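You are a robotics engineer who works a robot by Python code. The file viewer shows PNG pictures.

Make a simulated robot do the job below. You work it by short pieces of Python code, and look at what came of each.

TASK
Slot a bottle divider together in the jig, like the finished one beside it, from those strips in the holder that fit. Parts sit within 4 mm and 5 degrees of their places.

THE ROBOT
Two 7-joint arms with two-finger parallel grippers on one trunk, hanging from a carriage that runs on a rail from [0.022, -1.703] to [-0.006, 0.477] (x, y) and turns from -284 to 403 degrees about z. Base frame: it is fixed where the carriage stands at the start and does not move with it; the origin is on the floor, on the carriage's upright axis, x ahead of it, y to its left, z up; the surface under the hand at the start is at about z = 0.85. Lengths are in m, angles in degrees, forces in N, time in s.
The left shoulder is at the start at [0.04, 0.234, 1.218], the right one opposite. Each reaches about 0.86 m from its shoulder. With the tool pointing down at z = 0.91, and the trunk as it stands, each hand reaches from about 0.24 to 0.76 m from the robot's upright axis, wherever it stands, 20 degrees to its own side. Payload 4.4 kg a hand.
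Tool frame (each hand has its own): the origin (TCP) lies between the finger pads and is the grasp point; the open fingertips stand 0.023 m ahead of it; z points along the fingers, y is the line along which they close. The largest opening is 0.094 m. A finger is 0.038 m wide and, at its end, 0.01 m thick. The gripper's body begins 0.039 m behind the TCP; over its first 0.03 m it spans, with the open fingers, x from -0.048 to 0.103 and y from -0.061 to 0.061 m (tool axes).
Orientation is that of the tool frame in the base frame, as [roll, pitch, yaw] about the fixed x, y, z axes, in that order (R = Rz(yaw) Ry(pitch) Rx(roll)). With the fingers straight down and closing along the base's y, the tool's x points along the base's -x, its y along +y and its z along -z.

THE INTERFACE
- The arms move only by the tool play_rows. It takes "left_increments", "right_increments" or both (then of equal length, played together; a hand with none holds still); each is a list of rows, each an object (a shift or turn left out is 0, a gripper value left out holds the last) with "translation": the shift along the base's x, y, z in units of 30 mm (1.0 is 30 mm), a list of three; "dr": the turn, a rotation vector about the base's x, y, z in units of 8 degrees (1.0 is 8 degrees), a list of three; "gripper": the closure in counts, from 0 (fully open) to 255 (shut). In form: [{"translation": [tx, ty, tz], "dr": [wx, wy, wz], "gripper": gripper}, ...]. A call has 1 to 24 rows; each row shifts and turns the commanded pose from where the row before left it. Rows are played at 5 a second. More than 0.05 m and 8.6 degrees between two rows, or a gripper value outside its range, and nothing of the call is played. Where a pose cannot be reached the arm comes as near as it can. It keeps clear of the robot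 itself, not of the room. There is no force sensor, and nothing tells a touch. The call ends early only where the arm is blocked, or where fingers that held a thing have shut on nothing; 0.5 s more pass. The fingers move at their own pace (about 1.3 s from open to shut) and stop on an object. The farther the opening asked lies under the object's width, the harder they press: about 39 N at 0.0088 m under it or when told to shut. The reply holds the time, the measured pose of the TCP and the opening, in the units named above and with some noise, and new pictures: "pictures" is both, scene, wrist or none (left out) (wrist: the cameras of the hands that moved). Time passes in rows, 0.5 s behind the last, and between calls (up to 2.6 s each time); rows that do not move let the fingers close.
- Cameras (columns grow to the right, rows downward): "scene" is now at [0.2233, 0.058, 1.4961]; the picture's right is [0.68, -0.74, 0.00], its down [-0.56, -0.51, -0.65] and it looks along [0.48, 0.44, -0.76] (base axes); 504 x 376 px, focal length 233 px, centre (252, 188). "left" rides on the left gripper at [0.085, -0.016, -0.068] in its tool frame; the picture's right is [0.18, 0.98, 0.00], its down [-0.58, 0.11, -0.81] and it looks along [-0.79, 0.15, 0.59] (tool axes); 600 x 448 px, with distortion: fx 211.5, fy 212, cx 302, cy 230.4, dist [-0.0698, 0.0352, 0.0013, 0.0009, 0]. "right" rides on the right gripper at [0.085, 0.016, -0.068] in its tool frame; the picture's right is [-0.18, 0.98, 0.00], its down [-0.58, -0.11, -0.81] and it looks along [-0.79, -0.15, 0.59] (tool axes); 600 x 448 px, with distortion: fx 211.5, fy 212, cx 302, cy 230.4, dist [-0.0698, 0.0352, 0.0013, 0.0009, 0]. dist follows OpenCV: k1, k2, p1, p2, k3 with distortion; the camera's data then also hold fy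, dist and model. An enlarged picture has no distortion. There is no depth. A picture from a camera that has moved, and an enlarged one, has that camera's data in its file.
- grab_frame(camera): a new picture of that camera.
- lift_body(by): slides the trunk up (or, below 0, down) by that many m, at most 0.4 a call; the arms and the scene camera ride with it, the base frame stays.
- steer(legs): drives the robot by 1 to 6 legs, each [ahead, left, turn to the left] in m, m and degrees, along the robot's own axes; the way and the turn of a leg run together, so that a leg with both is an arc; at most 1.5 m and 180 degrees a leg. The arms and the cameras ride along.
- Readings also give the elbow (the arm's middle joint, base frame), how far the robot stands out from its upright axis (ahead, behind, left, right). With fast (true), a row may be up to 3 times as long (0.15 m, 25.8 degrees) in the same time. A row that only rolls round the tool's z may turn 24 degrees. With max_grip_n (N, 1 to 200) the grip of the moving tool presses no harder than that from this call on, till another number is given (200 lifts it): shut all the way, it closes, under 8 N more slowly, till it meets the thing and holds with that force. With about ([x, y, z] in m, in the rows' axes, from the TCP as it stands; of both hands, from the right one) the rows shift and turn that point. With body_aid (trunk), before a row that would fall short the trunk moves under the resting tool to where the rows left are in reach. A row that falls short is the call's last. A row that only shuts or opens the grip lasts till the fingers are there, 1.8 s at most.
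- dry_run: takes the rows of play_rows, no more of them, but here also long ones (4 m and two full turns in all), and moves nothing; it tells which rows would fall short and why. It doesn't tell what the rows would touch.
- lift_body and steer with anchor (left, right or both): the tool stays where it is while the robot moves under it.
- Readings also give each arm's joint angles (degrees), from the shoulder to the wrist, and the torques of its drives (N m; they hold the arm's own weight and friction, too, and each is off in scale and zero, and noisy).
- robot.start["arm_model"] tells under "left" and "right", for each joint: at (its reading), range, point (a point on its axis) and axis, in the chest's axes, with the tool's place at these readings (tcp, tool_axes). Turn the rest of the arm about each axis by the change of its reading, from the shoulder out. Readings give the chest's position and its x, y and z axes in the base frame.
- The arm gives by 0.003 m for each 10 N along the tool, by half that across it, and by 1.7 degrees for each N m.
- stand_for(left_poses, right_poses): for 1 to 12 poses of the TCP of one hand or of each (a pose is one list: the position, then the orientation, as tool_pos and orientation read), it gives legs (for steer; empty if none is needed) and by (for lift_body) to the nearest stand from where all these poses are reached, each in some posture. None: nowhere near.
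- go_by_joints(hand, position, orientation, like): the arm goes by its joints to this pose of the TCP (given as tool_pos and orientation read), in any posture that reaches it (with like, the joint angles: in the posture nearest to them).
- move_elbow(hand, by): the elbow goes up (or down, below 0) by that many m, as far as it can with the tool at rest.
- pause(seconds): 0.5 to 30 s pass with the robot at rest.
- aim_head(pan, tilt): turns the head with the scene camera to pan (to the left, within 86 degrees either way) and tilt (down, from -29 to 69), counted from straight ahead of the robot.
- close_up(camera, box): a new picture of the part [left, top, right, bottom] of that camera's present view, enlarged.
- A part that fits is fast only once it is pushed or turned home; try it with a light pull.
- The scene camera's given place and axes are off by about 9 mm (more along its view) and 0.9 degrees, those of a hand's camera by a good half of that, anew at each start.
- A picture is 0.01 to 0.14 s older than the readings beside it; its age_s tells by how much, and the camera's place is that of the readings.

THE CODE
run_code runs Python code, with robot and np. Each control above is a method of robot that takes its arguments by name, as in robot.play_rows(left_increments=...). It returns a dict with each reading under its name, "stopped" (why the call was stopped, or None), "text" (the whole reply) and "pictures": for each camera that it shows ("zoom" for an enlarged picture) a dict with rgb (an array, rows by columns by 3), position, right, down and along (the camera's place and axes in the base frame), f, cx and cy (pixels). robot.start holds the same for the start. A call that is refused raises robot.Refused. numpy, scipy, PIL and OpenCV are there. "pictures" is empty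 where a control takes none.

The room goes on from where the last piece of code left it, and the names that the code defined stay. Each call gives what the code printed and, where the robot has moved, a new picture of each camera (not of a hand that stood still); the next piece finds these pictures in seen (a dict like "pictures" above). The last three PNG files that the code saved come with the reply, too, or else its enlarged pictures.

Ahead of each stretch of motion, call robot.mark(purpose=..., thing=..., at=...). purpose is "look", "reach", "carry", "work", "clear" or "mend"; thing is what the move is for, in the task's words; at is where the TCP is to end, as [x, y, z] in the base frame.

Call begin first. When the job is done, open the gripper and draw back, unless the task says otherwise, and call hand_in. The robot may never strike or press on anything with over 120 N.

Request:
begin()

```text
The code runs in /workdir/runs/start0.
clock: 0.0
left_tool_pos: [0.3671, 0.4369, 1.1978]
left_orientation: [180.0, -0.1, -179.9]
left_gripper_width: 0.094
left_joint angles: [-1.5, 110.8, 12.2, 119.1, 113.2, -88.7, 31.4]
left_joint torques: [7.57, 13.57, 5.99, -2.74, -0.02, -0.05, 0.06]
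left_elbow: [0.072, 0.5816, 1.3542]
right_tool_pos: [0.5134, 0.0075, 1.208]
right_orientation: [180.0, 0.0, -180.0]
right_gripper_width: 0.0941
right_joint angles: [96.5, 12.4, -74.0, 86.8, -84.4, 107.6, -103.8]
right_joint torques: [21.18, 1.28, 7.57, 2.0, 0.1, 0.07, 0.21]
right_elbow: [0.4106, -0.2855, 1.2699]
trunk travel left (down, up): [-0.355, 0.415]
robot x, y, heading: [0.0032, 0.0007, 0.0]
stands out: [0.561, 0.094, 0.663, 0.358]
chest position: [-0.0012, 0.0012, 1.2172]
chest axes: [[1.0, 0.0, 0.0], [0.0, 1.0, 0.0], [0.0, 0.0, 1.0]]
head pan, tilt: [42.5, 49.4]
at 0 s; pictures: scene, right, left
```

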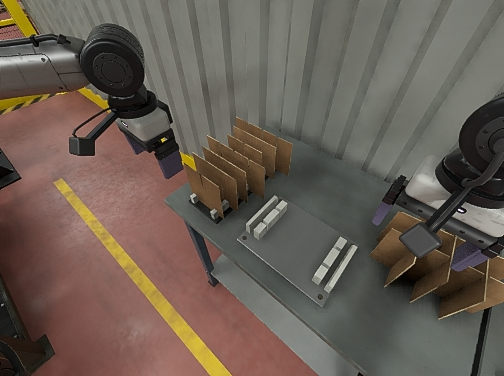

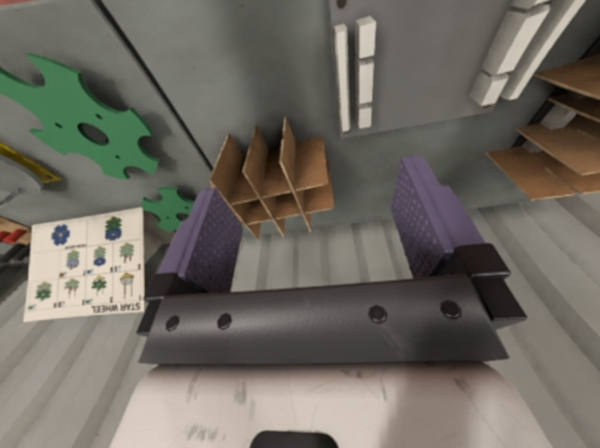

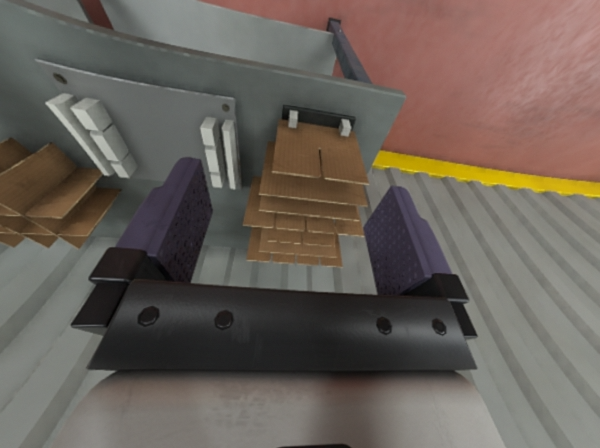

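```python
print(robot.start.keys())
print(robot.start['text'])
for k,v in robot.start['pictures'].items():
    print(k,{a:(b if a!='rgb' else b.shape) for a,b in v.items()})
print(robot.start['arm_model'])
a=robot.close_up(camera='scene',box=[170,100,310,240])
b=robot.close_up(camera='scene',box=[230,180,370,320])
c=robot.close_up(camera='scene',box=[364,190,504,330])
print({a:(b if a!='rgb' else b.shape) for a,b in c['pictures']['zoom'].items()})
print(c['text'])
```

```text
dict_keys(['stopped', 'text', 'clock', 'left_tool_pos', 'left_orientation', 'left_gripper_width', 'left_joint angles', 'left_joint torques', 'left_elbow', 'right_tool_pos', 'right_orientation', 'right_gripper_width', 'right_joint angles', 'right_joint torques', 'right_elbow', 'trunk travel left (down, up)', 'robot x, y, heading', 'stands out', 'chest position', 'chest axes', 'head pan, tilt', 'pictures', 'arm_model'])
clock: 0.0
left_tool_pos: [0.3671, 0.4369, 1.1978]
left_orientation: [180.0, -0.1, -179.9]
left_gripper_width: 0.094
left_joint angles: [-1.5, 110.8, 12.2, 119.1, 113.2, -88.7, 31.4]
left_joint torques: [7.57, 13.57, 5.99, -2.74, -0.02, -0.05, 0.06]
left_elbow: [0.072, 0.5816, 1.3542]
right_tool_pos: [0.5134, 0.0075, 1.208]
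right_orientation: [180.0, 0.0, -180.0]
right_gripper_width: 0.0941
right_joint angles: [96.5, 12.4, -74.0, 86.8, -84.4, 107.6, -103.8]
right_joint torques: [21.18, 1.28, 7.57, 2.0, 0.1, 0.07, 0.21]
right_elbow: [0.4106, -0.2855, 1.2699]
trunk travel left (down, up): [-0.355, 0.415]
robot x, y, heading: [0.0032, 0.0007, 0.0]
stands out: [0.561, 0.094, 0.663, 0.358]
chest position: [-0.0012, 0.0012, 1.2172]
chest axes: [[1.0, 0.0, 0.0], [0.0, 1.0, 0.0], [0.0, 0.0, 1.0]]
head pan, tilt: [42.5, 49.4]
scene {'position': array([0.2233, 0.058 , 1.4961]), 'right': array([ 0.6758, -0.7371,  0.    ]), 'down': array([-0.5597, -0.5131, -0.6508]), 'along': array([ 0.4797,  0.4398, -0.7593]), 'f': 233.2, 'cx': 252.0, 'cy': 188.0, 'age_s': 0.032, 'rgb': (376, 504, 3)}
right {'position': array([0.4293, 0.0227, 1.2762]), 'right': array([ 0.1848,  0.9827, -0.0016]), 'down': array([ 0.5829, -0.1084,  0.8053]), 'along': array([ 0.7913, -0.1498, -0.593 ]), 'f': 211.5, 'cx': 302.0, 'cy': 230.4, 'fy': 212.0, 'dist': array([-0.0698,  0.0352,  0.0013,  0.0009,  0.    ]), 'model': 'radial', 'age_s': 0.027, 'rgb': (448, 600, 3)}
left {'position': array([0.2821, 0.4205, 1.268 ]), 'right': array([-1.830e-01,  9.831e-01, -1.000e-04]), 'down': array([0.5823, 0.1085, 0.8057]), 'along': array([ 0.7921,  0.1474, -0.5923]), 'f': 211.5, 'cx': 302.0, 'cy': 230.4, 'fy': 212.0, 'dist': array([-0.0698,  0.0352,  0.0013,  0.0009,  0.    ]), 'model': 'radial', 'age_s': 0.026, 'rgb': (448, 600, 3)}
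{'left': {'at': [-1.52, 110.8, 12.22, 119.12, 113.19, -88.7, 31.39], 'range': [[-66.0, 170.0], [-23.0, 147.0], [-147.0, 147.0], [2.0, 144.0], [-164.0, 164.0], [-115.0, 115.0], [-172.0, 172.0]], 'point': [[0.04, 0.1614, 0.0], [0.04, 0.2343, 0.0], [0.0411, 0.3394, 0.0399], [0.0742, 0.5821, 0.1383], [0.1783, 0.5523, 0.1483], [0.3673, 0.437, 0.1433], [0.3673, 0.437, 0.0883]], 'axis': [[0.0, -1.0, 0.0], [0.9996, 0.0, -0.0265], [-0.0094, -0.9348, -0.355], [0.1873, 0.3471, -0.9189], [-0.8535, 0.5206, 0.0227], [-0.5208, -0.8537, -0.0001], [-0.0001, 0.0, 1.0]], 'slides': [False, False, False, False, False, False, False], 'tcp': [0.3673, 0.437, -0.0187], 'tool_axes': [[-1.0, -0.0001, -0.0001], [-0.0001, 1.0, 0.0], [0.0001, 0.0, -1.0]]}, 'right': {'at': [96.5, 12.42, -74.02, 86.81, -84.37, 107.59, -103.82], 'range': [[-66.0, 170.0], [-23.0, 147.0], [-147.0, 147.0], [2.0, 144.0], [-164.0, 164.0], [-115.0, 115.0], [-172.0, 172.0]], 'point': [[0.04, -0.1614, 0.0], [0.04, -0.2344, 0.0], [0.149, -0.2585, 0.0124], [0.4088, -0.2856, 0.0507], [0.4626, -0.1975, 0.0852], [0.513, 0.0073, 0.1522], [0.5131, 0.0073, 0.0972]], 'axis': [[0.0, -1.0, 0.0], [0.1132, 0.0, -0.9936], [0.9703, -0.2151, 0.1105], [-0.1677, -0.2689, 0.9485], [0.228, 0.9254, 0.3027], [-0.9709, 0.2393, -0.0004], [0.0005, 0.0003, -1.0]], 'slides': [False, False, False, False, False, False, False], 'tcp': [0.5131, 0.0074, -0.0098], 'tool_axes': [[-1.0, 0.0004, -0.0005], [0.0004, 1.0, 0.0003], [0.0005, 0.0003, -1.0]]}}
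{'position': array([0.2233, 0.058 , 1.4961]), 'right': array([ 0.6758, -0.7371,  0.    ]), 'down': array([-0.5597, -0.5131, -0.6508]), 'along': array([ 0.4797,  0.4398, -0.7593]), 'f': 626.4, 'cx': -172.8, 'cy': -5.4, 'age_s': 0.032, 'rgb': (376, 504, 3)}
2.69 times; it has an f, cx and cy of its own
at 0 s; pictures: 002_zoom.png, 003_zoom.png, 004_zoom.png
```

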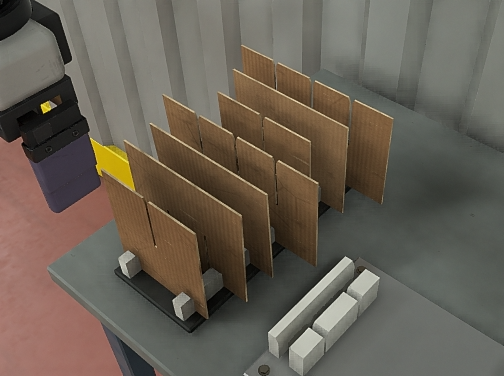

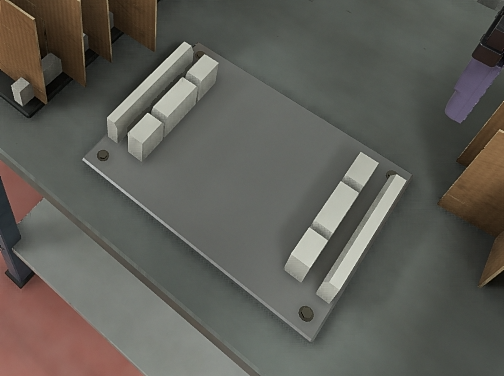

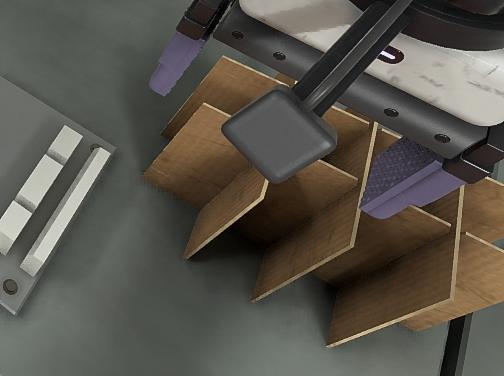

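```python
Z={}
Z['s_hold']=a['pictures']['zoom'];Z['s_jig']=b['pictures']['zoom'];Z['s_samp']=c['pictures']['zoom']
Z['l_hold']=robot.close_up(camera='left',box=[215,95,405,275])['pictures']['zoom']
Z['r_samp']=robot.close_up(camera='right',box=[195,105,355,245])['pictures']['zoom']
Z['l_jig']=robot.close_up(camera='left',box=[20,40,260,220])['pictures']['zoom']
```

```text
at 0 s; pictures: 005_zoom.png, 006_zoom.png, 007_zoom.png
```

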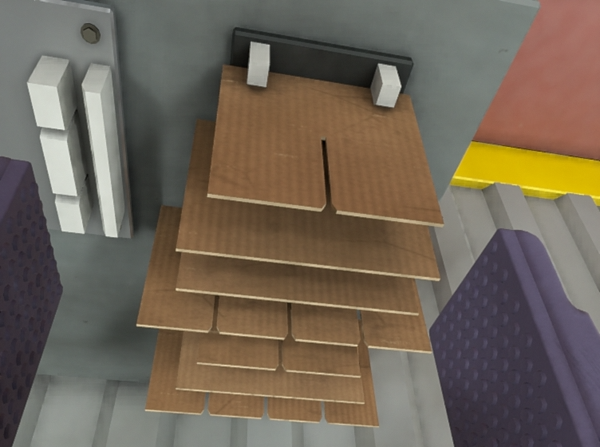

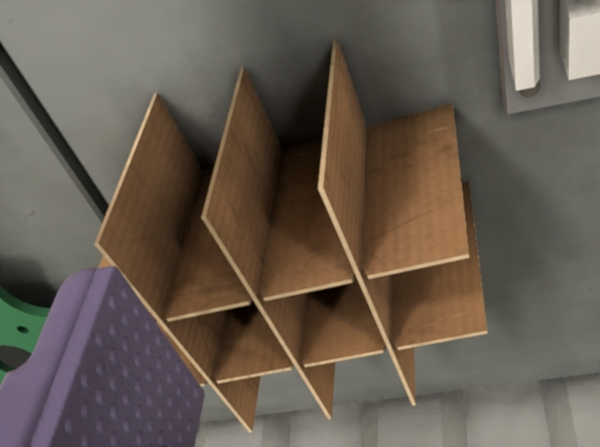

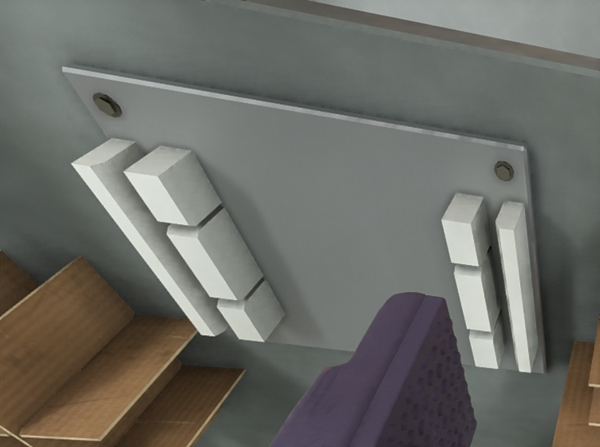

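```python
import cv2, pickle, os
from PIL import Image, ImageDraw
from scipy.spatial.transform import Rotation as Rot
from scipy.optimize import least_squares
def zoom(cam,box):
    r=robot.close_up(camera=cam,box=[float(x) for x in box])
    return r['pictures']['zoom']
def info(p): return {a:(b if a!='rgb' else b.shape) for a,b in p.items()}
def save(p,name):
    Image.fromarray(p['rgb'] if isinstance(p,dict) else p).save(name)
def mosaic(cam,box,s=6):
    # stitched enlarged pinhole view (scene cam)
    W,H=(504,376)
    w,h=W/s,H/s
    l,t,r,b=box
    out=np.zeros((int((b-t)*s),int((r-l)*s),3),np.uint8)
    base=None
    y=t
    while y<b:
        x=l
        while x<r:
            xx=min(x,W-w);yy=min(y,H-h)
            p=zoom(cam,[xx,yy,xx+w,yy+h])
            if base is None:
                base=dict(p); f=p['f']; cx=p['cx']; cy=p['cy']
            k=f/p['f']
            M=np.array([[k,0,cx-k*p['cx']],[0,k,cy-k*p['cy']]])
            im=cv2.warpAffine(p['rgb'],M,(out.shape[1],out.shape[0]),flags=cv2.INTER_LINEAR)
            m=cv2.warpAffine(np.full((H,W),255,np.uint8),M,(out.shape[1],out.shape[0]),flags=cv2.INTER_LINEAR)==255
            out[m]=im[m]
            x+=w-2
        y+=h-2
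    base['rgb']=out
    return base
p=zoom('scene',[180,110,264,110+376/6]); print(info(p))
p=zoom('left',[250,100,350,100+448/6]); print(info(p))
print(info(Z['l_hold']));print(info(Z['l_jig']))
S0h=mosaic('scene',[176,108,304,232]); save(S0h,'S0h.png'); print(info(S0h))
S0j=mosaic('scene',[232,186,366,312]); save(S0j,'S0j.png'); print(info(S0j))
```

```text
{'position': array([0.2233, 0.058 , 1.4961]), 'right': array([ 0.6758, -0.7371,  0.    ]), 'down': array([-0.5597, -0.5131, -0.6508]), 'along': array([ 0.4797,  0.4398, -0.7593]), 'f': 1398.6, 'cx': 431.9, 'cy': 467.8, 'age_s': 0.032, 'rgb': (376, 504, 3)}
{'position': array([0.2821, 0.4205, 1.268 ]), 'right': array([-1.830e-01,  9.831e-01, -1.000e-04]), 'down': array([0.5823, 0.1085, 0.8057]), 'along': array([ 0.7921,  0.1474, -0.5923]), 'f': 1212.3, 'cx': 312.3, 'cy': 767.1, 'age_s': 0.026, 'rgb': (447, 600, 3)}
{'position': array([0.2821, 0.4205, 1.268 ]), 'right': array([-1.830e-01,  9.831e-01, -1.000e-04]), 'down': array([0.5823, 0.1085, 0.8057]), 'along': array([ 0.7921,  0.1474, -0.5923]), 'f': 511.0, 'cx': 280.2, 'cy': 337.6, 'age_s': 0.026, 'rgb': (447, 600, 3)}
{'position': array([0.2821, 0.4205, 1.268 ]), 'right': array([-1.830e-01,  9.831e-01, -1.000e-04]), 'down': array([0.5823, 0.1085, 0.8057]), 'along': array([ 0.7921,  0.1474, -0.5923]), 'f': 505.1, 'cx': 691.6, 'cy': 471.5, 'age_s': 0.026, 'rgb': (447, 600, 3)}
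{'position': array([0.2233, 0.058 , 1.4961]), 'right': array([ 0.6758, -0.7371,  0.    ]), 'down': array([-0.5597, -0.5131, -0.6508]), 'along': array([ 0.4797,  0.4398, -0.7593]), 'f': 1398.6, 'cx': 455.9, 'cy': 479.7, 'age_s': 0.032, 'rgb': (744, 768, 3)}
{'position': array([0.2233, 0.058 , 1.4961]), 'right': array([ 0.6758, -0.7371,  0.    ]), 'down': array([-0.5597, -0.5131, -0.6508]), 'along': array([ 0.4797,  0.4398, -0.7593]), 'f': 1398.6, 'cx': 120.1, 'cy': 12.0, 'age_s': 0.032, 'rgb': (756, 804, 3)}
at 0 s; pictures: S0h.png, S0j.png
```

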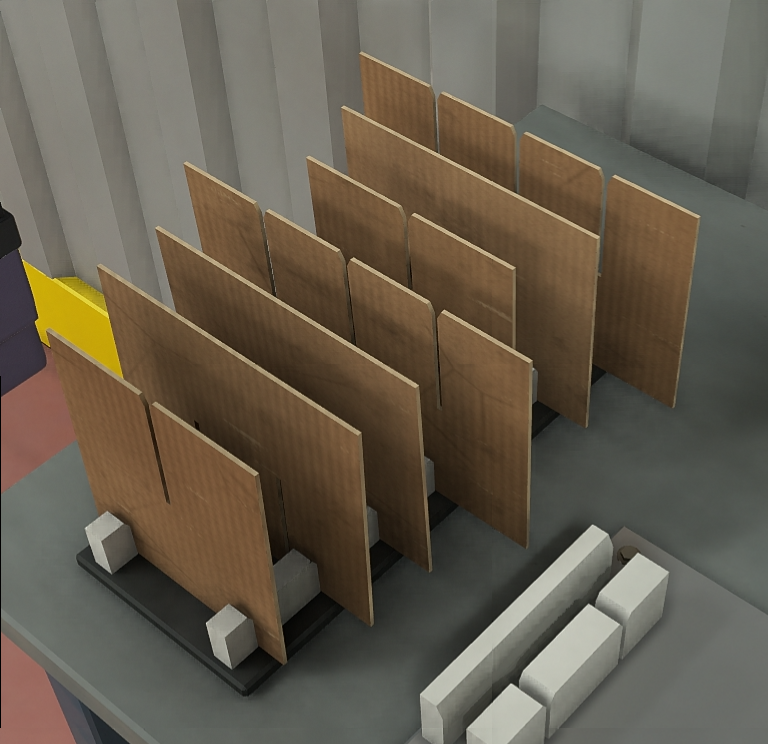

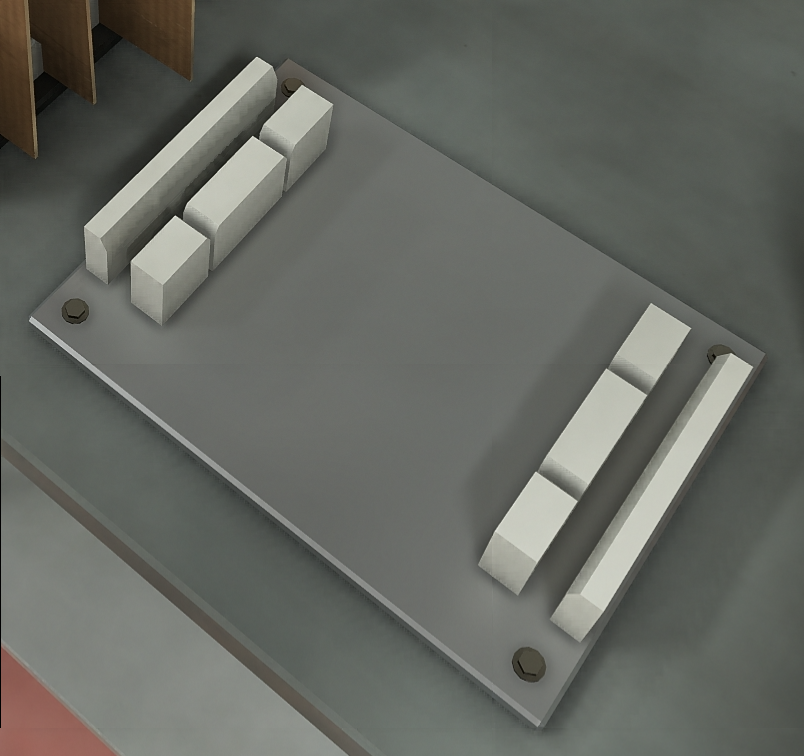

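```python
Kh=np.array([[211.5,0,302],[0,212,230.4],[0,0,1.]]);Dh=np.array([-0.0698,0.0352,0.0013,0.0009,0])
def hmosaic(cam,box,f=1000,s=6):
    W,H=600,448
    w,h=W/s,H/s
    l,t,r,b=box
    pts=np.array([[l,t],[r,t],[l,b],[r,b],[(l+r)/2,t],[(l+r)/2,b],[l,(t+b)/2],[r,(t+b)/2]],float)
    u=cv2.undistortPointsIter(pts[:,None],Kh,Dh,None,None,(3,100,1e-9))[:,0]
    cx=-u[:,0].min()*f; cy=-u[:,1].min()*f
    ow=int((u[:,0].max()-u[:,0].min())*f); oh=int((u[:,1].max()-u[:,1].min())*f)
    out=np.zeros((oh,ow,3),np.uint8); base=None
    y=t
    while True:
        x=l
        while True:
            xx=min(x,W-w);yy=min(y,H-h)
            p=zoom(cam,[xx,yy,xx+w,yy+h])
            if base is None: base=dict(p)
            k=f/p['f']
            # pixel-edge convention: continuous coordinate = index+0.5
            M=np.array([[k,0,cx-k*p['cx']+0.5*k-0.5],[0,k,cy-k*p['cy']+0.5*k-0.5]])
            im=cv2.warpAffine(p['rgb'],M,(ow,oh),flags=cv2.INTER_CUBIC,borderMode=cv2.BORDER_REPLICATE)
            mk=np.zeros(p['rgb'].shape[:2],np.uint8); mk[2:-2,2:-2]=255
            m=cv2.warpAffine(mk,M,(ow,oh),flags=cv2.INTER_LINEAR)==255
            out[m]=im[m]
            if x+w>=r: break
            x+=w-8
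        if y+h>=b: break
        y+=h-8
    base.update(rgb=out,f=f,cx=cx,cy=cy)
    return base
L0h=hmosaic('left',[195,95,380,275],f=1200); save(L0h,'L0h.png'); print(info(L0h))
L0j=hmosaic('left',[28,50,250,200],f=900); save(L0j,'L0j.png'); print(info(L0j))
R0j=hmosaic('right',[322,0,600,205],f=800); save(R0j,'R0j.png'); print(info(R0j))
R0s=hmosaic('right',[200,110,345,245],f=1200)
```

```text
{'position': array([0.2821, 0.4205, 1.268 ]), 'right': array([-1.830e-01,  9.831e-01, -1.000e-04]), 'down': array([0.5823, 0.1085, 0.8057]), 'along': array([ 0.7921,  0.1474, -0.5923]), 'f': 1200, 'cx': np.float64(629.6255963208549), 'cy': np.float64(795.0074867339281), 'age_s': 0.026, 'rgb': (1051, 1085, 3)}
{'position': array([0.2821, 0.4205, 1.268 ]), 'right': array([-1.830e-01,  9.831e-01, -1.000e-04]), 'down': array([0.5823, 0.1085, 0.8057]), 'along': array([ 0.7921,  0.1474, -0.5923]), 'f': 900, 'cx': np.float64(1186.9691917719595), 'cy': np.float64(796.0034819879013), 'age_s': 0.026, 'rgb': (666, 964, 3)}
{'position': array([0.4293, 0.0227, 1.2762]), 'right': array([ 0.1848,  0.9827, -0.0016]), 'down': array([ 0.5829, -0.1084,  0.8053]), 'along': array([ 0.7913, -0.1498, -0.593 ]), 'f': 800, 'cx': np.float64(-75.76621413237802), 'cy': np.float64(901.812239861593), 'age_s': 0.027, 'rgb': (805, 1047, 3)}
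at 0 s; pictures: L0h.png, L0j.png, R0j.png
```

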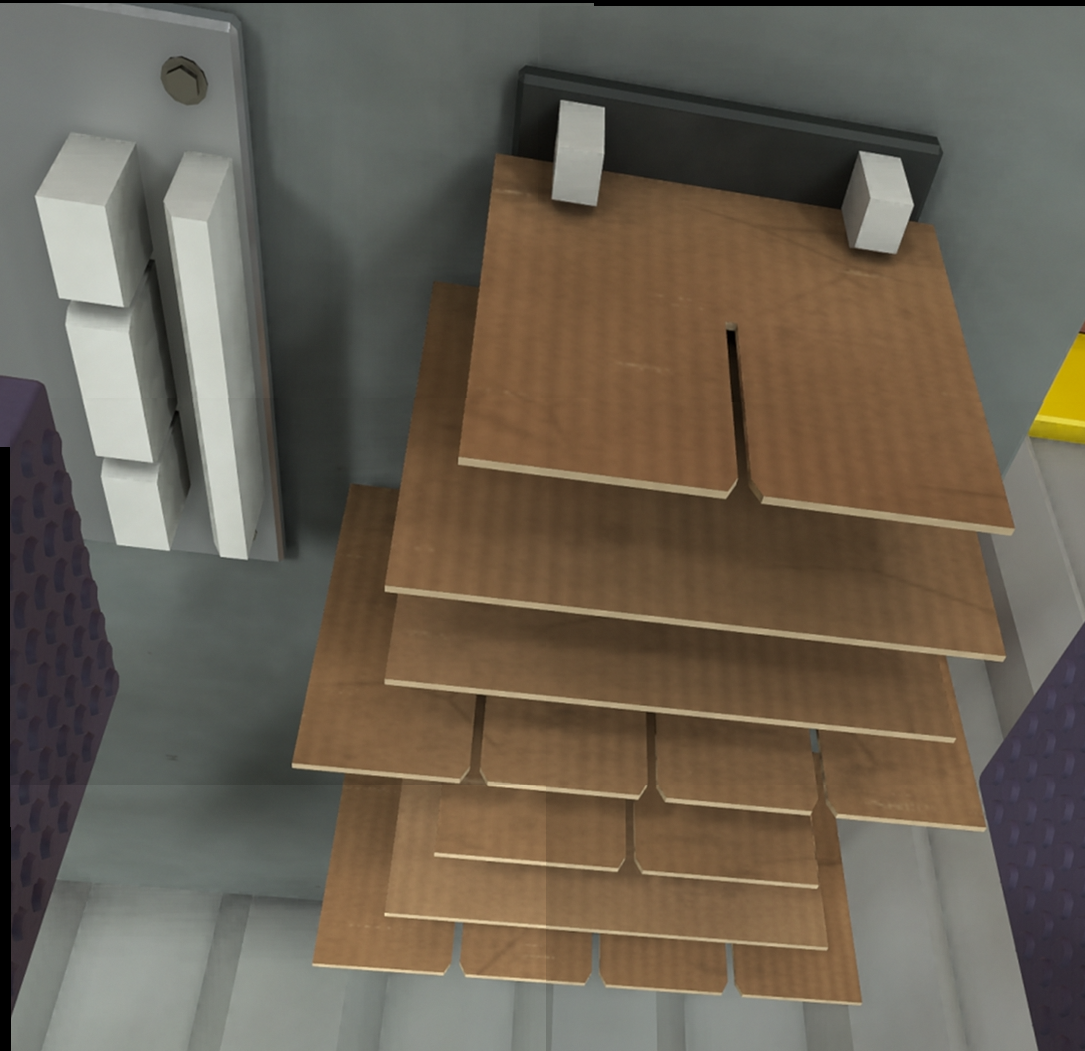

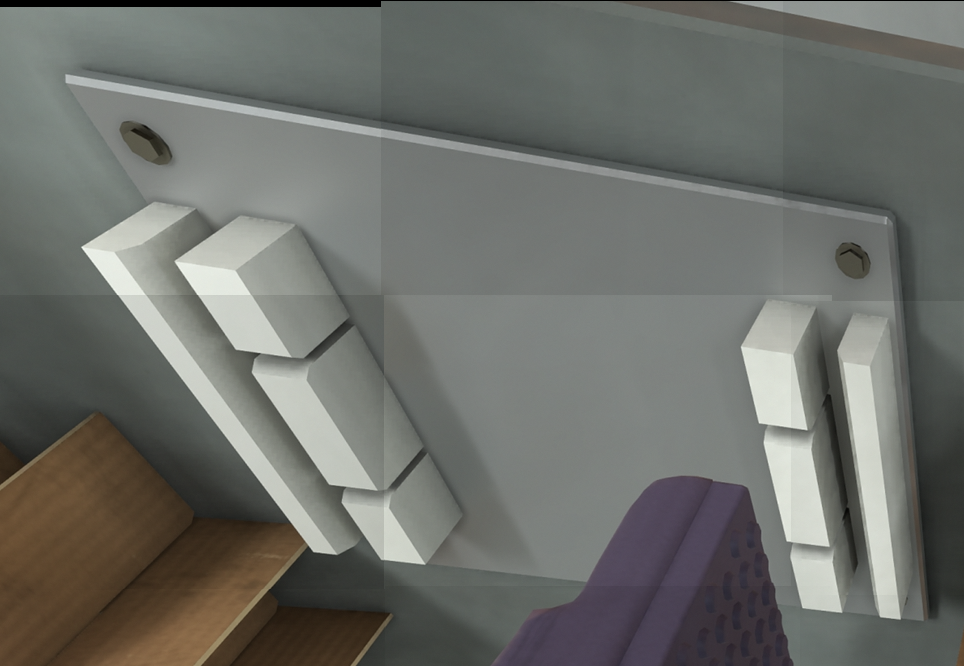

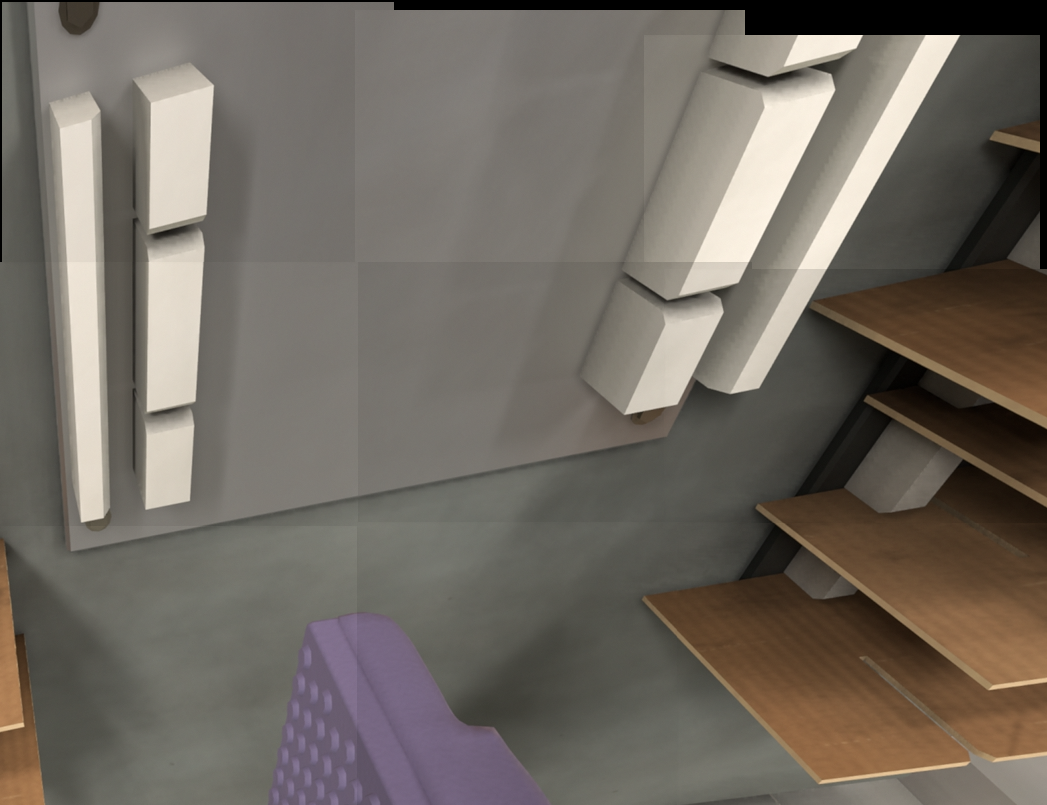

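```python
def camR(p):
    R=np.array([p['right'],p['down'],p['along']]).T
    u,s,vt=np.linalg.svd(R); return u@vt
CAL={'scene':np.zeros(6),'left':np.zeros(6),'right':np.zeros(6)}
def pose(p,c):
    R=camR(p)
    return np.array(p['position'])+R@c[:3], R@Rot.from_rotvec(c[3:]).as_matrix()
def proj(p,X,c=None):
    if c is None: c=CAL[p['cam']]
    o,R=pose(p,c); q=(np.atleast_2d(X)-o)@R
    return np.c_[p['cx']+p['f']*q[:,0]/q[:,2],p['cy']+p['f']*q[:,1]/q[:,2]]
def ray(p,uv,c=None):
    if c is None: c=CAL[p['cam']]
    o,R=pose(p,c); d=R@np.array([(uv[0]-p['cx'])/p['f'],(uv[1]-p['cy'])/p['f'],1]); return o,d/np.linalg.norm(d)
def tri(obs):
    A=np.zeros((3,3));b=np.zeros(3)
    for p,uv in obs:
        o,d=ray(p,uv);M=np.eye(3)-np.outer(d,d);A+=M;b+=M@o
    return np.linalg.solve(A,b)
def onplane(p,uv,ax,val):
    o,d=ray(p,uv); return o+d*(val-o[ax])/d[ax]
for p_ in (S0h,S0j): p_['cam']='scene'
for p_ in (L0h,L0j): p_['cam']='left'
for p_ in (R0j,R0s): p_['cam']='right'
for k in Z: Z[k]['cam']={'s':'scene','l':'left','r':'right'}[k[0]]
O={}
def add(p,d):
    for k,v in d.items(): O.setdefault(k,[]).append((p,np.array(v,float)+0.5))
add(S0h,dict(s1L=(49,330),s1R=(258,474),s2L=(99,265),s2R=(360,433),s3L=(157,228),s3R=(418,385),s4L=(185,163),s4R=(531,361),s5L=(308,157),s5R=(514,267),s6L=(343,107),s6R=(598,237),s7L=(361,53),s7R=(698,216),s1b=(283,664),s2b=(370,626),s4b=(526,548)))
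add(L0h,dict(s1R=(459,461),s1L=(1013,530),s2R=(386,589),s2L=(1005,657),s3R=(386,682),s3L=(954,739),s4R=(293,766),s4L=(985,828),s5R=(435,854),s5L=(817,885),s6R=(386,913),s6L=(826,947),s7R=(313,964),s7L=(861,1001),s1b=(497,155),s2b=(434,283),s4b=(352,485)))
add(S0j,dict(L1no=(131,263),L1ni=(162,284),L1fi=(207,237),L1fo=(175,216),L2fi=(285,157),L2fo=(253,137),L3fi=(333,104),L3fo=(302,85),R1ni=(497,531),R1no=(535,558),R1fo=(577,499),R1fi=(537,473),R2fo=(646,393),R2fi=(608,369),R3fo=(691,328),R3fi=(652,304),PnR=(541,721),PfR=(764,354),PfL=(289,59)))
add(L0j,dict(R1no=(176,262),R1ni=(238,269),R1fo=(236,350),R2fo=(333,484),R3fi=(425,564),R3fo=(383,559),L1ni=(741,347),L1no=(796,353),L1fo=(809,430),L1fi=(760,424),L2fo=(830,546),L2fi=(788,542),L3fo=(842,612),L3fi=(803,608),PnR=(66,82),PfL=(924,620)))
add(R0j,dict(R1no=(151,101),R1ni=(213,85),R1fi=(206,215),R1fo=(149,230),R2fi=(196,402),R2fo=(147,412),R3fi=(190,501),R3fo=(146,509),L3fo=(677,404),L3fi=(626,414),PfR=(71,550),PfL=(667,436),s4b=(813,301)))
def bundle(O):
    names=[k for k in O if len(O[k])>1]
    X0=np.array([tri(O[k]) for k in names])
    cams=list(CAL)
    sig={'scene':[.005,.005,.008,.009,.009,.009],'left':[.003,.003,.004,.005,.005,.005],'right':[.003,.003,.004,.005,.005,.005]}
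    def res(x):
        c={k:x[6*i:6*i+6] for i,k in enumerate(cams)};X=x[18:].reshape(-1,3);r=[]
        for k,P in zip(names,X):
            for p,uv in O[k]: r+=list((proj(p,P,c[p['cam']])[0]-uv)/1.2)
        for k in cams: r+=list(c[k]/sig[k])
        zt=[P[2] for k,P in zip(names,X) if k[0]=='s' and k[2] in 'LR']; r+=list((np.array(zt)-np.mean(zt))/.001)
        zt=[P[2] for k,P in zip(names,X) if k[0] in 'LR']; r+=list((np.array(zt)-np.mean(zt))/.0005)
        return np.array(r)
    s=least_squares(res,np.r_[np.concatenate([CAL[k] for k in cams]),X0.ravel()],x_scale=.01,loss='soft_l1')
    for i,k in enumerate(cams): CAL[k]=s.x[6*i:6*i+6]
    print('rms',np.sqrt(np.mean(s.fun**2)))
    return dict(zip(names,s.x[18:].reshape(-1,3)))
np.set_printoptions(precision=4,suppress=True,linewidth=160)
P=bundle(O)
print(CAL)
for k in P: print(k,P[k],[np.round(proj(p,P[k])[0]-uv,1) for p,uv in O[k]])
for i in range(1,8):
    a_,b_=P[f's{i}L'],P[f's{i}R'];d=a_-b_
    print(i,(a_+b_)/2,np.linalg.norm(d),np.degrees(np.arctan2(-d[0],d[1])))
save(R0s,'R0s.png')
```

```text
rms 0.5188681185513626
{'scene': array([ 0.0013, -0.0091,  0.0157,  0.0067, -0.0043,  0.0159]), 'left': array([ 0.0002, -0.0014, -0.0011, -0.0013,  0.0067,  0.0039]), 'right': array([-0.001 ,  0.0002, -0.0008, -0.0007,  0.0002,  0.0022])}
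s1L [0.477  0.5653 1.0179] [array([-0.9, -0.3]), array([-0.4,  0.1])]
s1R [0.4806 0.4161 1.0186] [array([-0.1,  0.2]), array([0. , 0.1])]
s2L [0.5243 0.5849 1.0183] [array([-0.4,  0. ]), array([-0.2,  0.2])]
s2R [0.5287 0.399  1.0188] [array([0.1, 0.1]), array([ 0.1, -0. ])]
s3L [0.5639 0.5852 1.0187] [array([ 0. , -0.6]), array([-0.1, -0.3])]
s3R [0.5689 0.4001 1.0188] [array([0.1, 0.5]), array([0.1, 0.2])]
s4L [0.6111 0.6174 1.0186] [array([-0.1, -0.1]), array([-0.1, -0. ])]
s4R [0.6169 0.3703 1.019 ] [array([ 0.3, -0.3]), array([ 0.1, -0.5])]
s5L [0.6598 0.569  1.0186] [array([0. , 0.3]), array([0.1, 0.2])]
s5R [0.6634 0.4207 1.0189] [array([0.2, 0.9]), array([0.3, 0.3])]
s6L [0.7067 0.5882 1.0186] [array([0.1, 0.3]), array([0.1, 0.2])]
s6R [0.7111 0.4036 1.0185] [array([-0. ,  0.5]), array([0.1, 0.4])]
s7L [0.7543 0.6207 1.0181] [array([-0.4,  0.5]), array([-0.1,  0.8])]
s7R [0.7592 0.3739 1.019 ] [array([0.3, 0.6]), array([0.4, 0.2])]
s1b [0.475  0.4166 0.8712] [array([ 0.1, -0.2]), array([ 0. , -0.1])]
s2b [0.5229 0.3992 0.8716] [array([ 0.3, -0.7]), array([-0. , -0.4])]
s4b [0.6199 0.3709 0.8698] [array([0.7, 0.1]), array([ 0.1, -0.7]), array([0.5, 0.6])]
L1no [0.4926 0.3029 0.9091] [array([-1. , -1.3]), array([-1.3,  0.1])]
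L1ni [0.4933 0.2828 0.9098] [array([0.9, 0.6]), array([ 0.9, -0.3])]
L1fi [0.5271 0.2837 0.9096] [array([0.4, 0.3]), array([ 0.4, -0.1])]
L1fo [0.5263 0.3036 0.9094] [array([-0. , -0.6]), array([-0.3, -0.3])]
L2fi [0.5897 0.2849 0.9094] [array([-0.1, -1. ]), array([-0.4, -0.4])]
L2fo [0.5886 0.3046 0.9094] [array([-0.1, -0.6]), array([-0.3, -0.3])]
L3fi [0.6322 0.2862 0.9096] [array([ 0.1, -0. ]), array([ 0.4, -0.3]), array([-0.3, -0. ])]
L3fo [0.6319 0.3056 0.9094] [array([0.8, 0. ]), array([0.1, 0.1]), array([ 0.2, -0.2])]
R1ni [0.4975 0.1044 0.9092] [array([-1.7, -0.3]), array([-0.7,  0.9]), array([-0.3, -0. ])]
R1no [0.4976 0.0852 0.9099] [array([1.5, 3.1]), array([ 0.7, -1. ]), array([1.3, 0.5])]
R1fo [0.5314 0.0854 0.9098] [array([1.2, 1. ]), array([1. , 0.2]), array([ 0.2, -0.4])]
R1fi [0.5309 0.1049 0.9095] [array([-0.3, -1.7]), array([-1.1, -0.5])]
R2fo [0.594  0.0875 0.9092] [array([0.2, 0.5]), array([-0.6,  0.5]), array([1.4, 0.2])]
R2fi [0.5933 0.1063 0.9095] [array([-0.7, -0.8]), array([-1.4, -0.2])]
R3fo [0.6365 0.088  0.9093] [array([-0.4, -0.3]), array([-0.7, -0.2]), array([0.2, 0.5])]
R3fi [0.6359 0.1072 0.9095] [array([-0.3, -0.6]), array([ 0.1, -0.2]), array([-0.9, -0.2])]
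PnR [0.4604 0.0514 0.8706] [array([-0.2,  0.3]), array([-0. ,  0.3])]
PfR [0.675  0.0563 0.8683] [array([0. , 0.3]), array([0.3, 0.2])]
PfL [0.6688 0.3393 0.8696] [array([-0.4, -0.2]), array([-0.1,  0.1]), array([-0.2, -0.1])]
1 [0.4788 0.4907 1.0183] 0.1492634061959257 1.3710271821229176
2 [0.5265 0.492  1.0185] 0.18594566737300378 1.3576418599289994
3 [0.5664 0.4926 1.0187] 0.18523160180406203 1.5380990682660083
4 [0.614  0.4938 1.0188] 0.24716401038313074 1.348334460324608
5 [0.6616 0.4948 1.0187] 0.1483667013678144 1.402834821817729
6 [0.7089 0.4959 1.0186] 0.18462816484689562 1.351159434005995
7 [0.7567 0.4973 1.0186] 0.2468619957078925 1.1342574347757086
at 0 s; pictures: R0s.png
```

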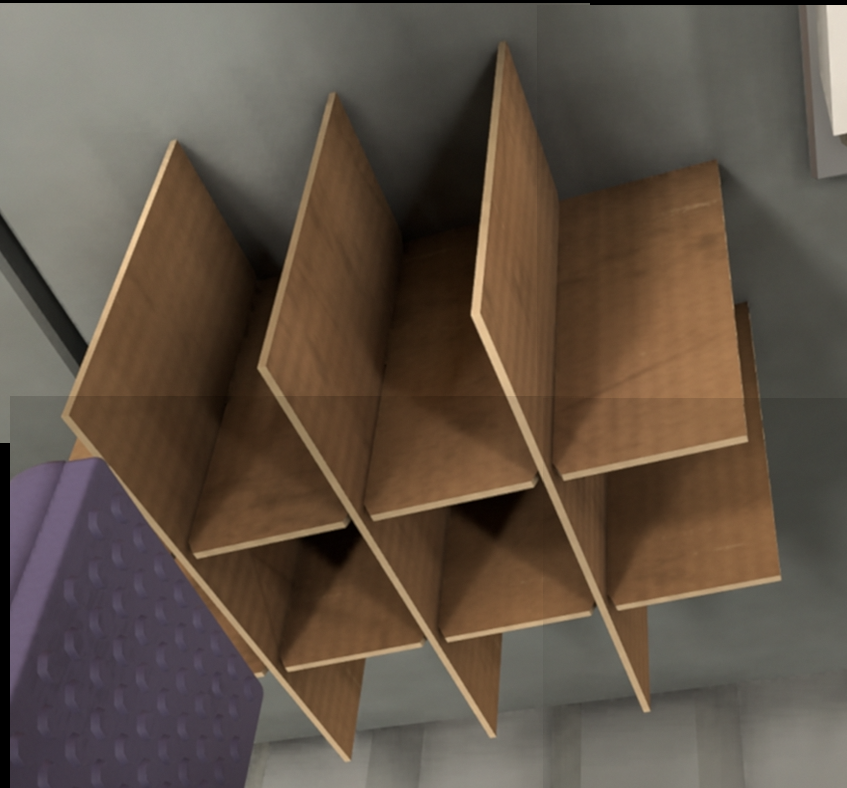

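```python
for i in range(3):
    r=robot.grab_frame(camera='left'); print(r.keys(), r['text'], r['pictures']['left']['position'], r['pictures']['left']['along'])
zt=1.010
pts=dict(c1n=(477,315),c1f=(647,711),c2n=(262,367),c2f=(493,736),c3n=(66,414),c3f=(348,760),l1=(747,439),l2=(780,578))
Q={k:onplane(R0s,v,2,zt) for k,v in pts.items()}
for k in Q: print(k,Q[k])
poses=[[0.76,0.497,1.005,180,0,91],[0.76,0.497,1.19,180,0,91],[0.525,0.492,1.005,180,0,91],[0.533,0.195,1.005,180,0,91],[0.565,0.133,1.005,180,0,181],[0.565,0.133,1.19,180,0,181]]
r=robot.stand_for(left_poses=poses); print(r)
```

```text
dict_keys(['stopped', 'text', 'taken', 'pictures']) taken [0.2821 0.4205 1.268 ] [ 0.7921  0.1474 -0.5923]
dict_keys(['stopped', 'text', 'taken', 'pictures']) taken [0.2821 0.4205 1.268 ] [ 0.7921  0.1474 -0.5923]
dict_keys(['stopped', 'text', 'taken', 'pictures']) taken [0.2821 0.4205 1.268 ] [ 0.7921  0.1474 -0.5923]
c1n [ 0.611  -0.0448  1.01  ]
c1f [ 0.7926 -0.0282  1.01  ]
c2n [ 0.6162 -0.1065  1.01  ]
c2f [ 0.7978 -0.0897  1.01  ]
c3n [ 0.6211 -0.1675  1.01  ]
c3f [ 0.8033 -0.151   1.01  ]
l1 [0.6661 0.0206 1.01  ]
l2 [0.7274 0.0261 1.01  ]
{'stopped': None, 'text': 'legs: [[-0.0037, 0.2855, 0.0], [0.0, 0.0, -60.0]]\nby: 0.0', 'legs': [[-0.0037, 0.2855, 0.0], [0.0, 0.0, -60.0]], 'by': 0.0, 'pictures': {}}
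at 0 s; pictures: scene
```

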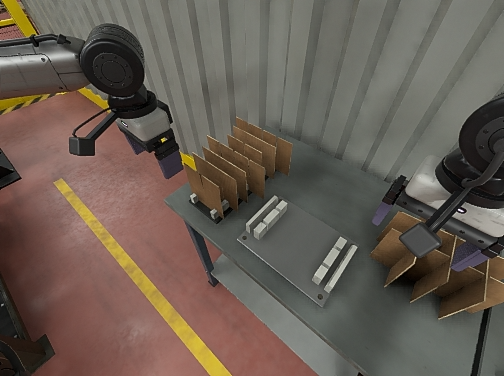

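```python
AM=robot.start['arm_model']
def fk(q,hand='left',full=False):
    m=AM[hand];R=np.eye(3);t=np.zeros(3);pts=[]
    for i in range(7):
        a=np.array(m['axis'][i]);a/=np.linalg.norm(a);p=np.array(m['point'][i])
        pts.append(R@p+t)
        Ri=Rot.from_rotvec(a*np.radians(q[i]-m['at'][i])).as_matrix()
        t=t+R@(p-Ri@p);R=R@Ri
    T=np.array(m['tool_axes']).T
    return (R@np.array(m['tcp'])+t,R@T,pts) if full else (R@np.array(m['tcp'])+t,R@T)
def RPY(o): return Rot.from_euler('xyz',o,degrees=True).as_matrix()
lo,hi=np.array(AM['left']['range']).T
def ik(pos,R,stand,q0):
    y,h,z=stand;Rc=RPY([0,0,h]);c=np.array([-0.0128*y,y,z])
    p=Rc.T@(np.array(pos)-c);Rt=Rc.T@R
    def res(q):
        a,b=fk(q);return np.r_[(a-p)*1000,Rot.from_matrix(b@Rt.T).as_rotvec()*300,(q-q0)*0.01]
    s=least_squares(res,np.clip(q0,lo+1,hi-1),bounds=(lo,hi));return s.x,np.linalg.norm(s.fun[:6])
q0=np.array(AM['left']['at'])
for st in [(0.15,-30,1.218),(0.2,-35,1.218),(0.22,-42,1.218),(0.2855,-60,1.218)]:
    print(st,'right tcp',RPY([0,0,st[1]])@[0.513,0.007,0]+[0,st[0],0],'left',RPY([0,0,st[1]])@[0.367,0.437,0]+[0,st[0],0])
    for ps in poses:
        q,e=ik(ps[:3],RPY(ps[3:]),st,q0);print('  ',ps,np.round(q),round(e,2))
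```

```text
(0.15, -30, 1.218) right tcp [ 0.4478 -0.1004  0.    ] left [0.5363 0.345  0.    ]
   [0.76, 0.497, 1.005, 180, 0, 91] [ 48.  66. -30.  62.  66. -99. -74.] 0.01
   [0.76, 0.497, 1.19, 180, 0, 91] [-40. 119.  26.  57. 118. -88. -77.] 0.01
   [0.525, 0.492, 1.005, 180, 0, 91] [ -39.   64.   48.  119.   75. -104.  -50.] 0.0
   [0.533, 0.195, 1.005, 180, 0, 91] [-52. 132.  29. 119. 100. -53.  -5.] 0.0
   [0.565, 0.133, 1.005, 180, 0, 181] [-54. 146.  27. 108. 114. -46.  79.] 0.0
   [0.565, 0.133, 1.19, 180, 0, 181] [-34. 146.  30. 104. 132. -65.  67.] 0.0
(0.2, -35, 1.218) right tcp [ 0.4242 -0.0885  0.    ] left [0.5513 0.3475 0.    ]
   [0.76, 0.497, 1.005, 180, 0, 91] [ 38.  71. -24.  70.  71. -98. -66.] 0.01
   [0.76, 0.497, 1.19, 180, 0, 91] [-30. 114.  21.  65. 113. -89. -68.] 0.01
   [0.525, 0.492, 1.005, 180, 0, 91] [ -42.   61.   51.  124.   75. -106.  -43.] 0.0
   [0.533, 0.195, 1.005, 180, 0, 91] [-52. 133.  29. 119. 100. -53.   1.] 0.0
   [0.565, 0.133, 1.005, 180, 0, 181] [-54. 147.  27. 107. 115. -46.  83.] 0.0
   [0.565, 0.133, 1.19, 180, 0, 181] [-34. 147.  29. 104. 133. -65.  71.] 0.0
(0.22, -42, 1.218) right tcp [ 0.3859 -0.1181  0.    ] left [0.5651 0.2992 0.    ]
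   [0.76, 0.497, 1.005, 180, 0, 91] [  5.  85.  -7.  75.  86. -87. -61.] 0.01
   [0.76, 0.497, 1.19, 180, 0, 91] [ -6. 104.   8.  71. 103. -96. -63.] 0.0
   [0.525, 0.492, 1.005, 180, 0, 91] [ 19. 126. -62. 128. 100. -41. -39.] 0.01
   [0.533, 0.195, 1.005, 180, 0, 91] [-47. 126.  24. 123.  97. -54.   5.] 0.0
   [0.565, 0.133, 1.005, 180, 0, 181] [-51. 140.  23. 111. 111. -47.  88.] 0.0
   [0.565, 0.133, 1.19, 180, 0, 181] [-29. 141.  24. 107. 130. -66.  76.] 0.0
(0.2855, -60, 1.218) right tcp [ 0.2626 -0.1553  0.    ] left [0.562  0.1862 0.    ]
   [0.76, 0.497, 1.005, 180, 0, 91] [ -48.   62.   66.   85.   70. -102.  -59.] 0.0
   [0.76, 0.497, 1.19, 180, 0, 91] [ 39. 122. -53.  82. 116. -85. -62.] 0.0
   [0.525, 0.492, 1.005, 180, 0, 91] [ 30. 138. -87. 134.  98. -32. -36.] 0.01
   [0.533, 0.195, 1.005, 180, 0, 91] [-22. 102.   5. 129.  88. -70.  13.] 0.0
   [0.565, 0.133, 1.005, 180, 0, 181] [-39. 119.  14. 117. 100. -55.  99.] 0.0
   [0.565, 0.133, 1.19, 180, 0, 181] [-13. 126.  11. 113. 122. -73.  87.] 0.0
at 0 s; pictures: none, as the robot has not moved
```

```python
robot.mark(purpose='reach',thing='strips in the holder',at=[0.563,0.279,1.198])
r=robot.steer(legs=[[-0.075,0.19,-42]])
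print(r['text']); last=r
```

```text
clock: 2.4
left_tool_pos: [0.563, 0.2833, 1.1998]
left_orientation: [-180.0, 0.0, 138.2]
left_gripper_width: 0.094
left_joint angles: [-1.5, 110.8, 12.2, 119.1, 113.2, -88.7, 31.4]
left_joint torques: [7.77, 13.26, 6.07, -2.75, -0.04, -0.05, 0.07]
left_elbow: [0.4423, 0.5847, 1.3574]
right_tool_pos: [0.3844, -0.136, 1.2079]
right_orientation: [180.0, 0.1, 138.1]
right_gripper_width: 0.0941
right_joint angles: [96.5, 12.4, -74.0, 86.8, -84.4, 107.6, -103.8]
right_joint torques: [21.19, 1.03, 7.46, 1.0, 0.18, 0.05, 0.18]
right_elbow: [0.1091, -0.2846, 1.2677]
trunk travel left (down, up): [-0.355, 0.415]
robot x, y, heading: [0.0001, 0.2032, -41.7]
stands out: [0.561, 0.094, 0.664, 0.358]
chest position: [-0.0023, 0.2027, 1.2176]
chest axes: [[0.7449, -0.6672, 0.0003], [0.6672, 0.7449, 0.0001], [-0.0003, 0.0001, 1.0]]
head pan, tilt: [42.5, 49.4]
at 2 s; pictures: scene, right, left
```

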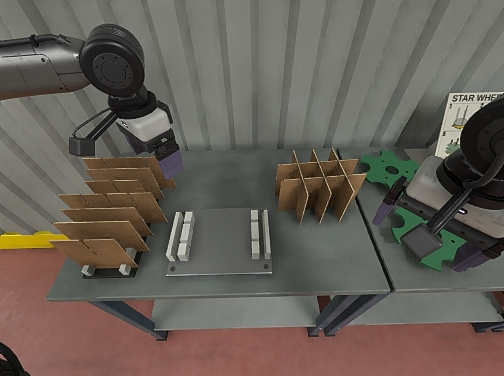

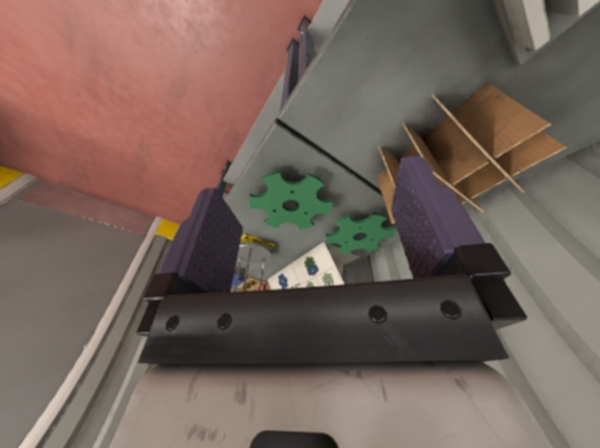

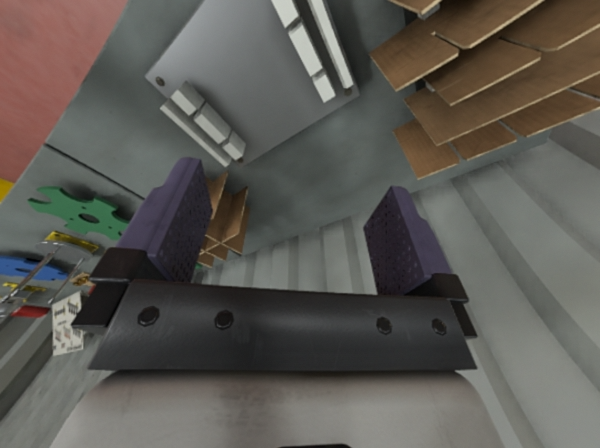

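```python
def smosaic(box,f=1400,s=6):
    W,H=504,376; w,h=W/s,H/s; l,t,r_,b=box
    k0=f/233.2; cx=(252-l)*k0; cy=(188-t)*k0; ow=int((r_-l)*k0); oh=int((b-t)*k0)
    out=np.zeros((oh,ow,3),np.uint8); base=None; y=t-1
    while True:
        x=l-1
        while True:
            xx=max(0,min(x,W-w));yy=max(0,min(y,H-h))
            p=zoom('scene',[xx,yy,xx+w,yy+h])
            if base is None: base=dict(p)
            k=f/p['f']
            M=np.array([[k,0,cx-k*p['cx']+0.5*k-0.5],[0,k,cy-k*p['cy']+0.5*k-0.5]])
            im=cv2.warpAffine(p['rgb'],M,(ow,oh),flags=cv2.INTER_CUBIC,borderMode=cv2.BORDER_REPLICATE)
            mk=np.zeros(p['rgb'].shape[:2],np.uint8); mk[2:-2,2:-2]=255
            m=cv2.warpAffine(mk,M,(ow,oh),flags=cv2.INTER_LINEAR)==255
            out[m]=im[m]
            if x+w>=r_+1: break
            x+=w-3
        if y+h>=b+1: break
        y+=h-3
    base.update(rgb=out,f=f,cx=cx,cy=cy,cam='scene'); return base
def lmosaic(box,f=1000):
    p=hmosaic('left',box,f);p['cam']='left';return p
S1h=smosaic([44,148,184,286],f=1800);save(S1h,'S1h.png')
S1j=smosaic([160,200,280,282],f=2100);save(S1j,'S1j.png')
L1=lmosaic([135,0,600,190],f=700);save(L1,'L1.png')
print(info(S1h),info(L1))
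for k in ['L3fo','R3fo','R1ni','s4R','s7R']: print(k,proj(S1j,P[k]),proj(S1h,P[k]),proj(L1,P[k]))
```

```text
{'position': array([0.2025, 0.0966, 1.4962]), 'right': array([ 0.0115, -0.9999,  0.0001]), 'down': array([-0.759 , -0.0088, -0.651 ]), 'along': array([ 0.651 ,  0.0074, -0.7591]), 'f': 1800, 'cx': 1605.4888507718697, 'cy': 308.74785591766727, 'age_s': 0.031, 'rgb': (1065, 1080, 3), 'cam': 'scene'} {'position': array([0.489 , 0.3281, 1.2675]), 'right': array([0.5182, 0.8553, 0.0011]), 'down': array([ 0.505 , -0.3069,  0.8067]), 'along': array([ 0.6903, -0.4174, -0.591 ]), 'f': 700, 'cx': np.float64(574.8403420653681), 'cy': np.float64(787.1963206122), 'age_s': 0.024, 'rgb': (652, 1556, 3), 'cam': 'left'}
L3fo [[234.3195 102.5317]] [[1096.2141  489.2566]] [[686.6031 331.1068]]
R3fo [[876.8539  87.7192]] [[1646.9578  476.5601]] [[350.0882 551.3772]]
R1ni [[827.2023 472.0294]] [[1604.3993  805.9688]] [[145.5471 303.8827]]
s4R [[-78.1844 -70.1344]] [[828.3536 341.257 ]] [[893.8072 314.0711]]
s7R [[  30.9741 -391.2762]] [[921.918   65.9926]] [[964.7353 615.0734]]
at 2 s; pictures: S1h.png, S1j.png, L1.png
```

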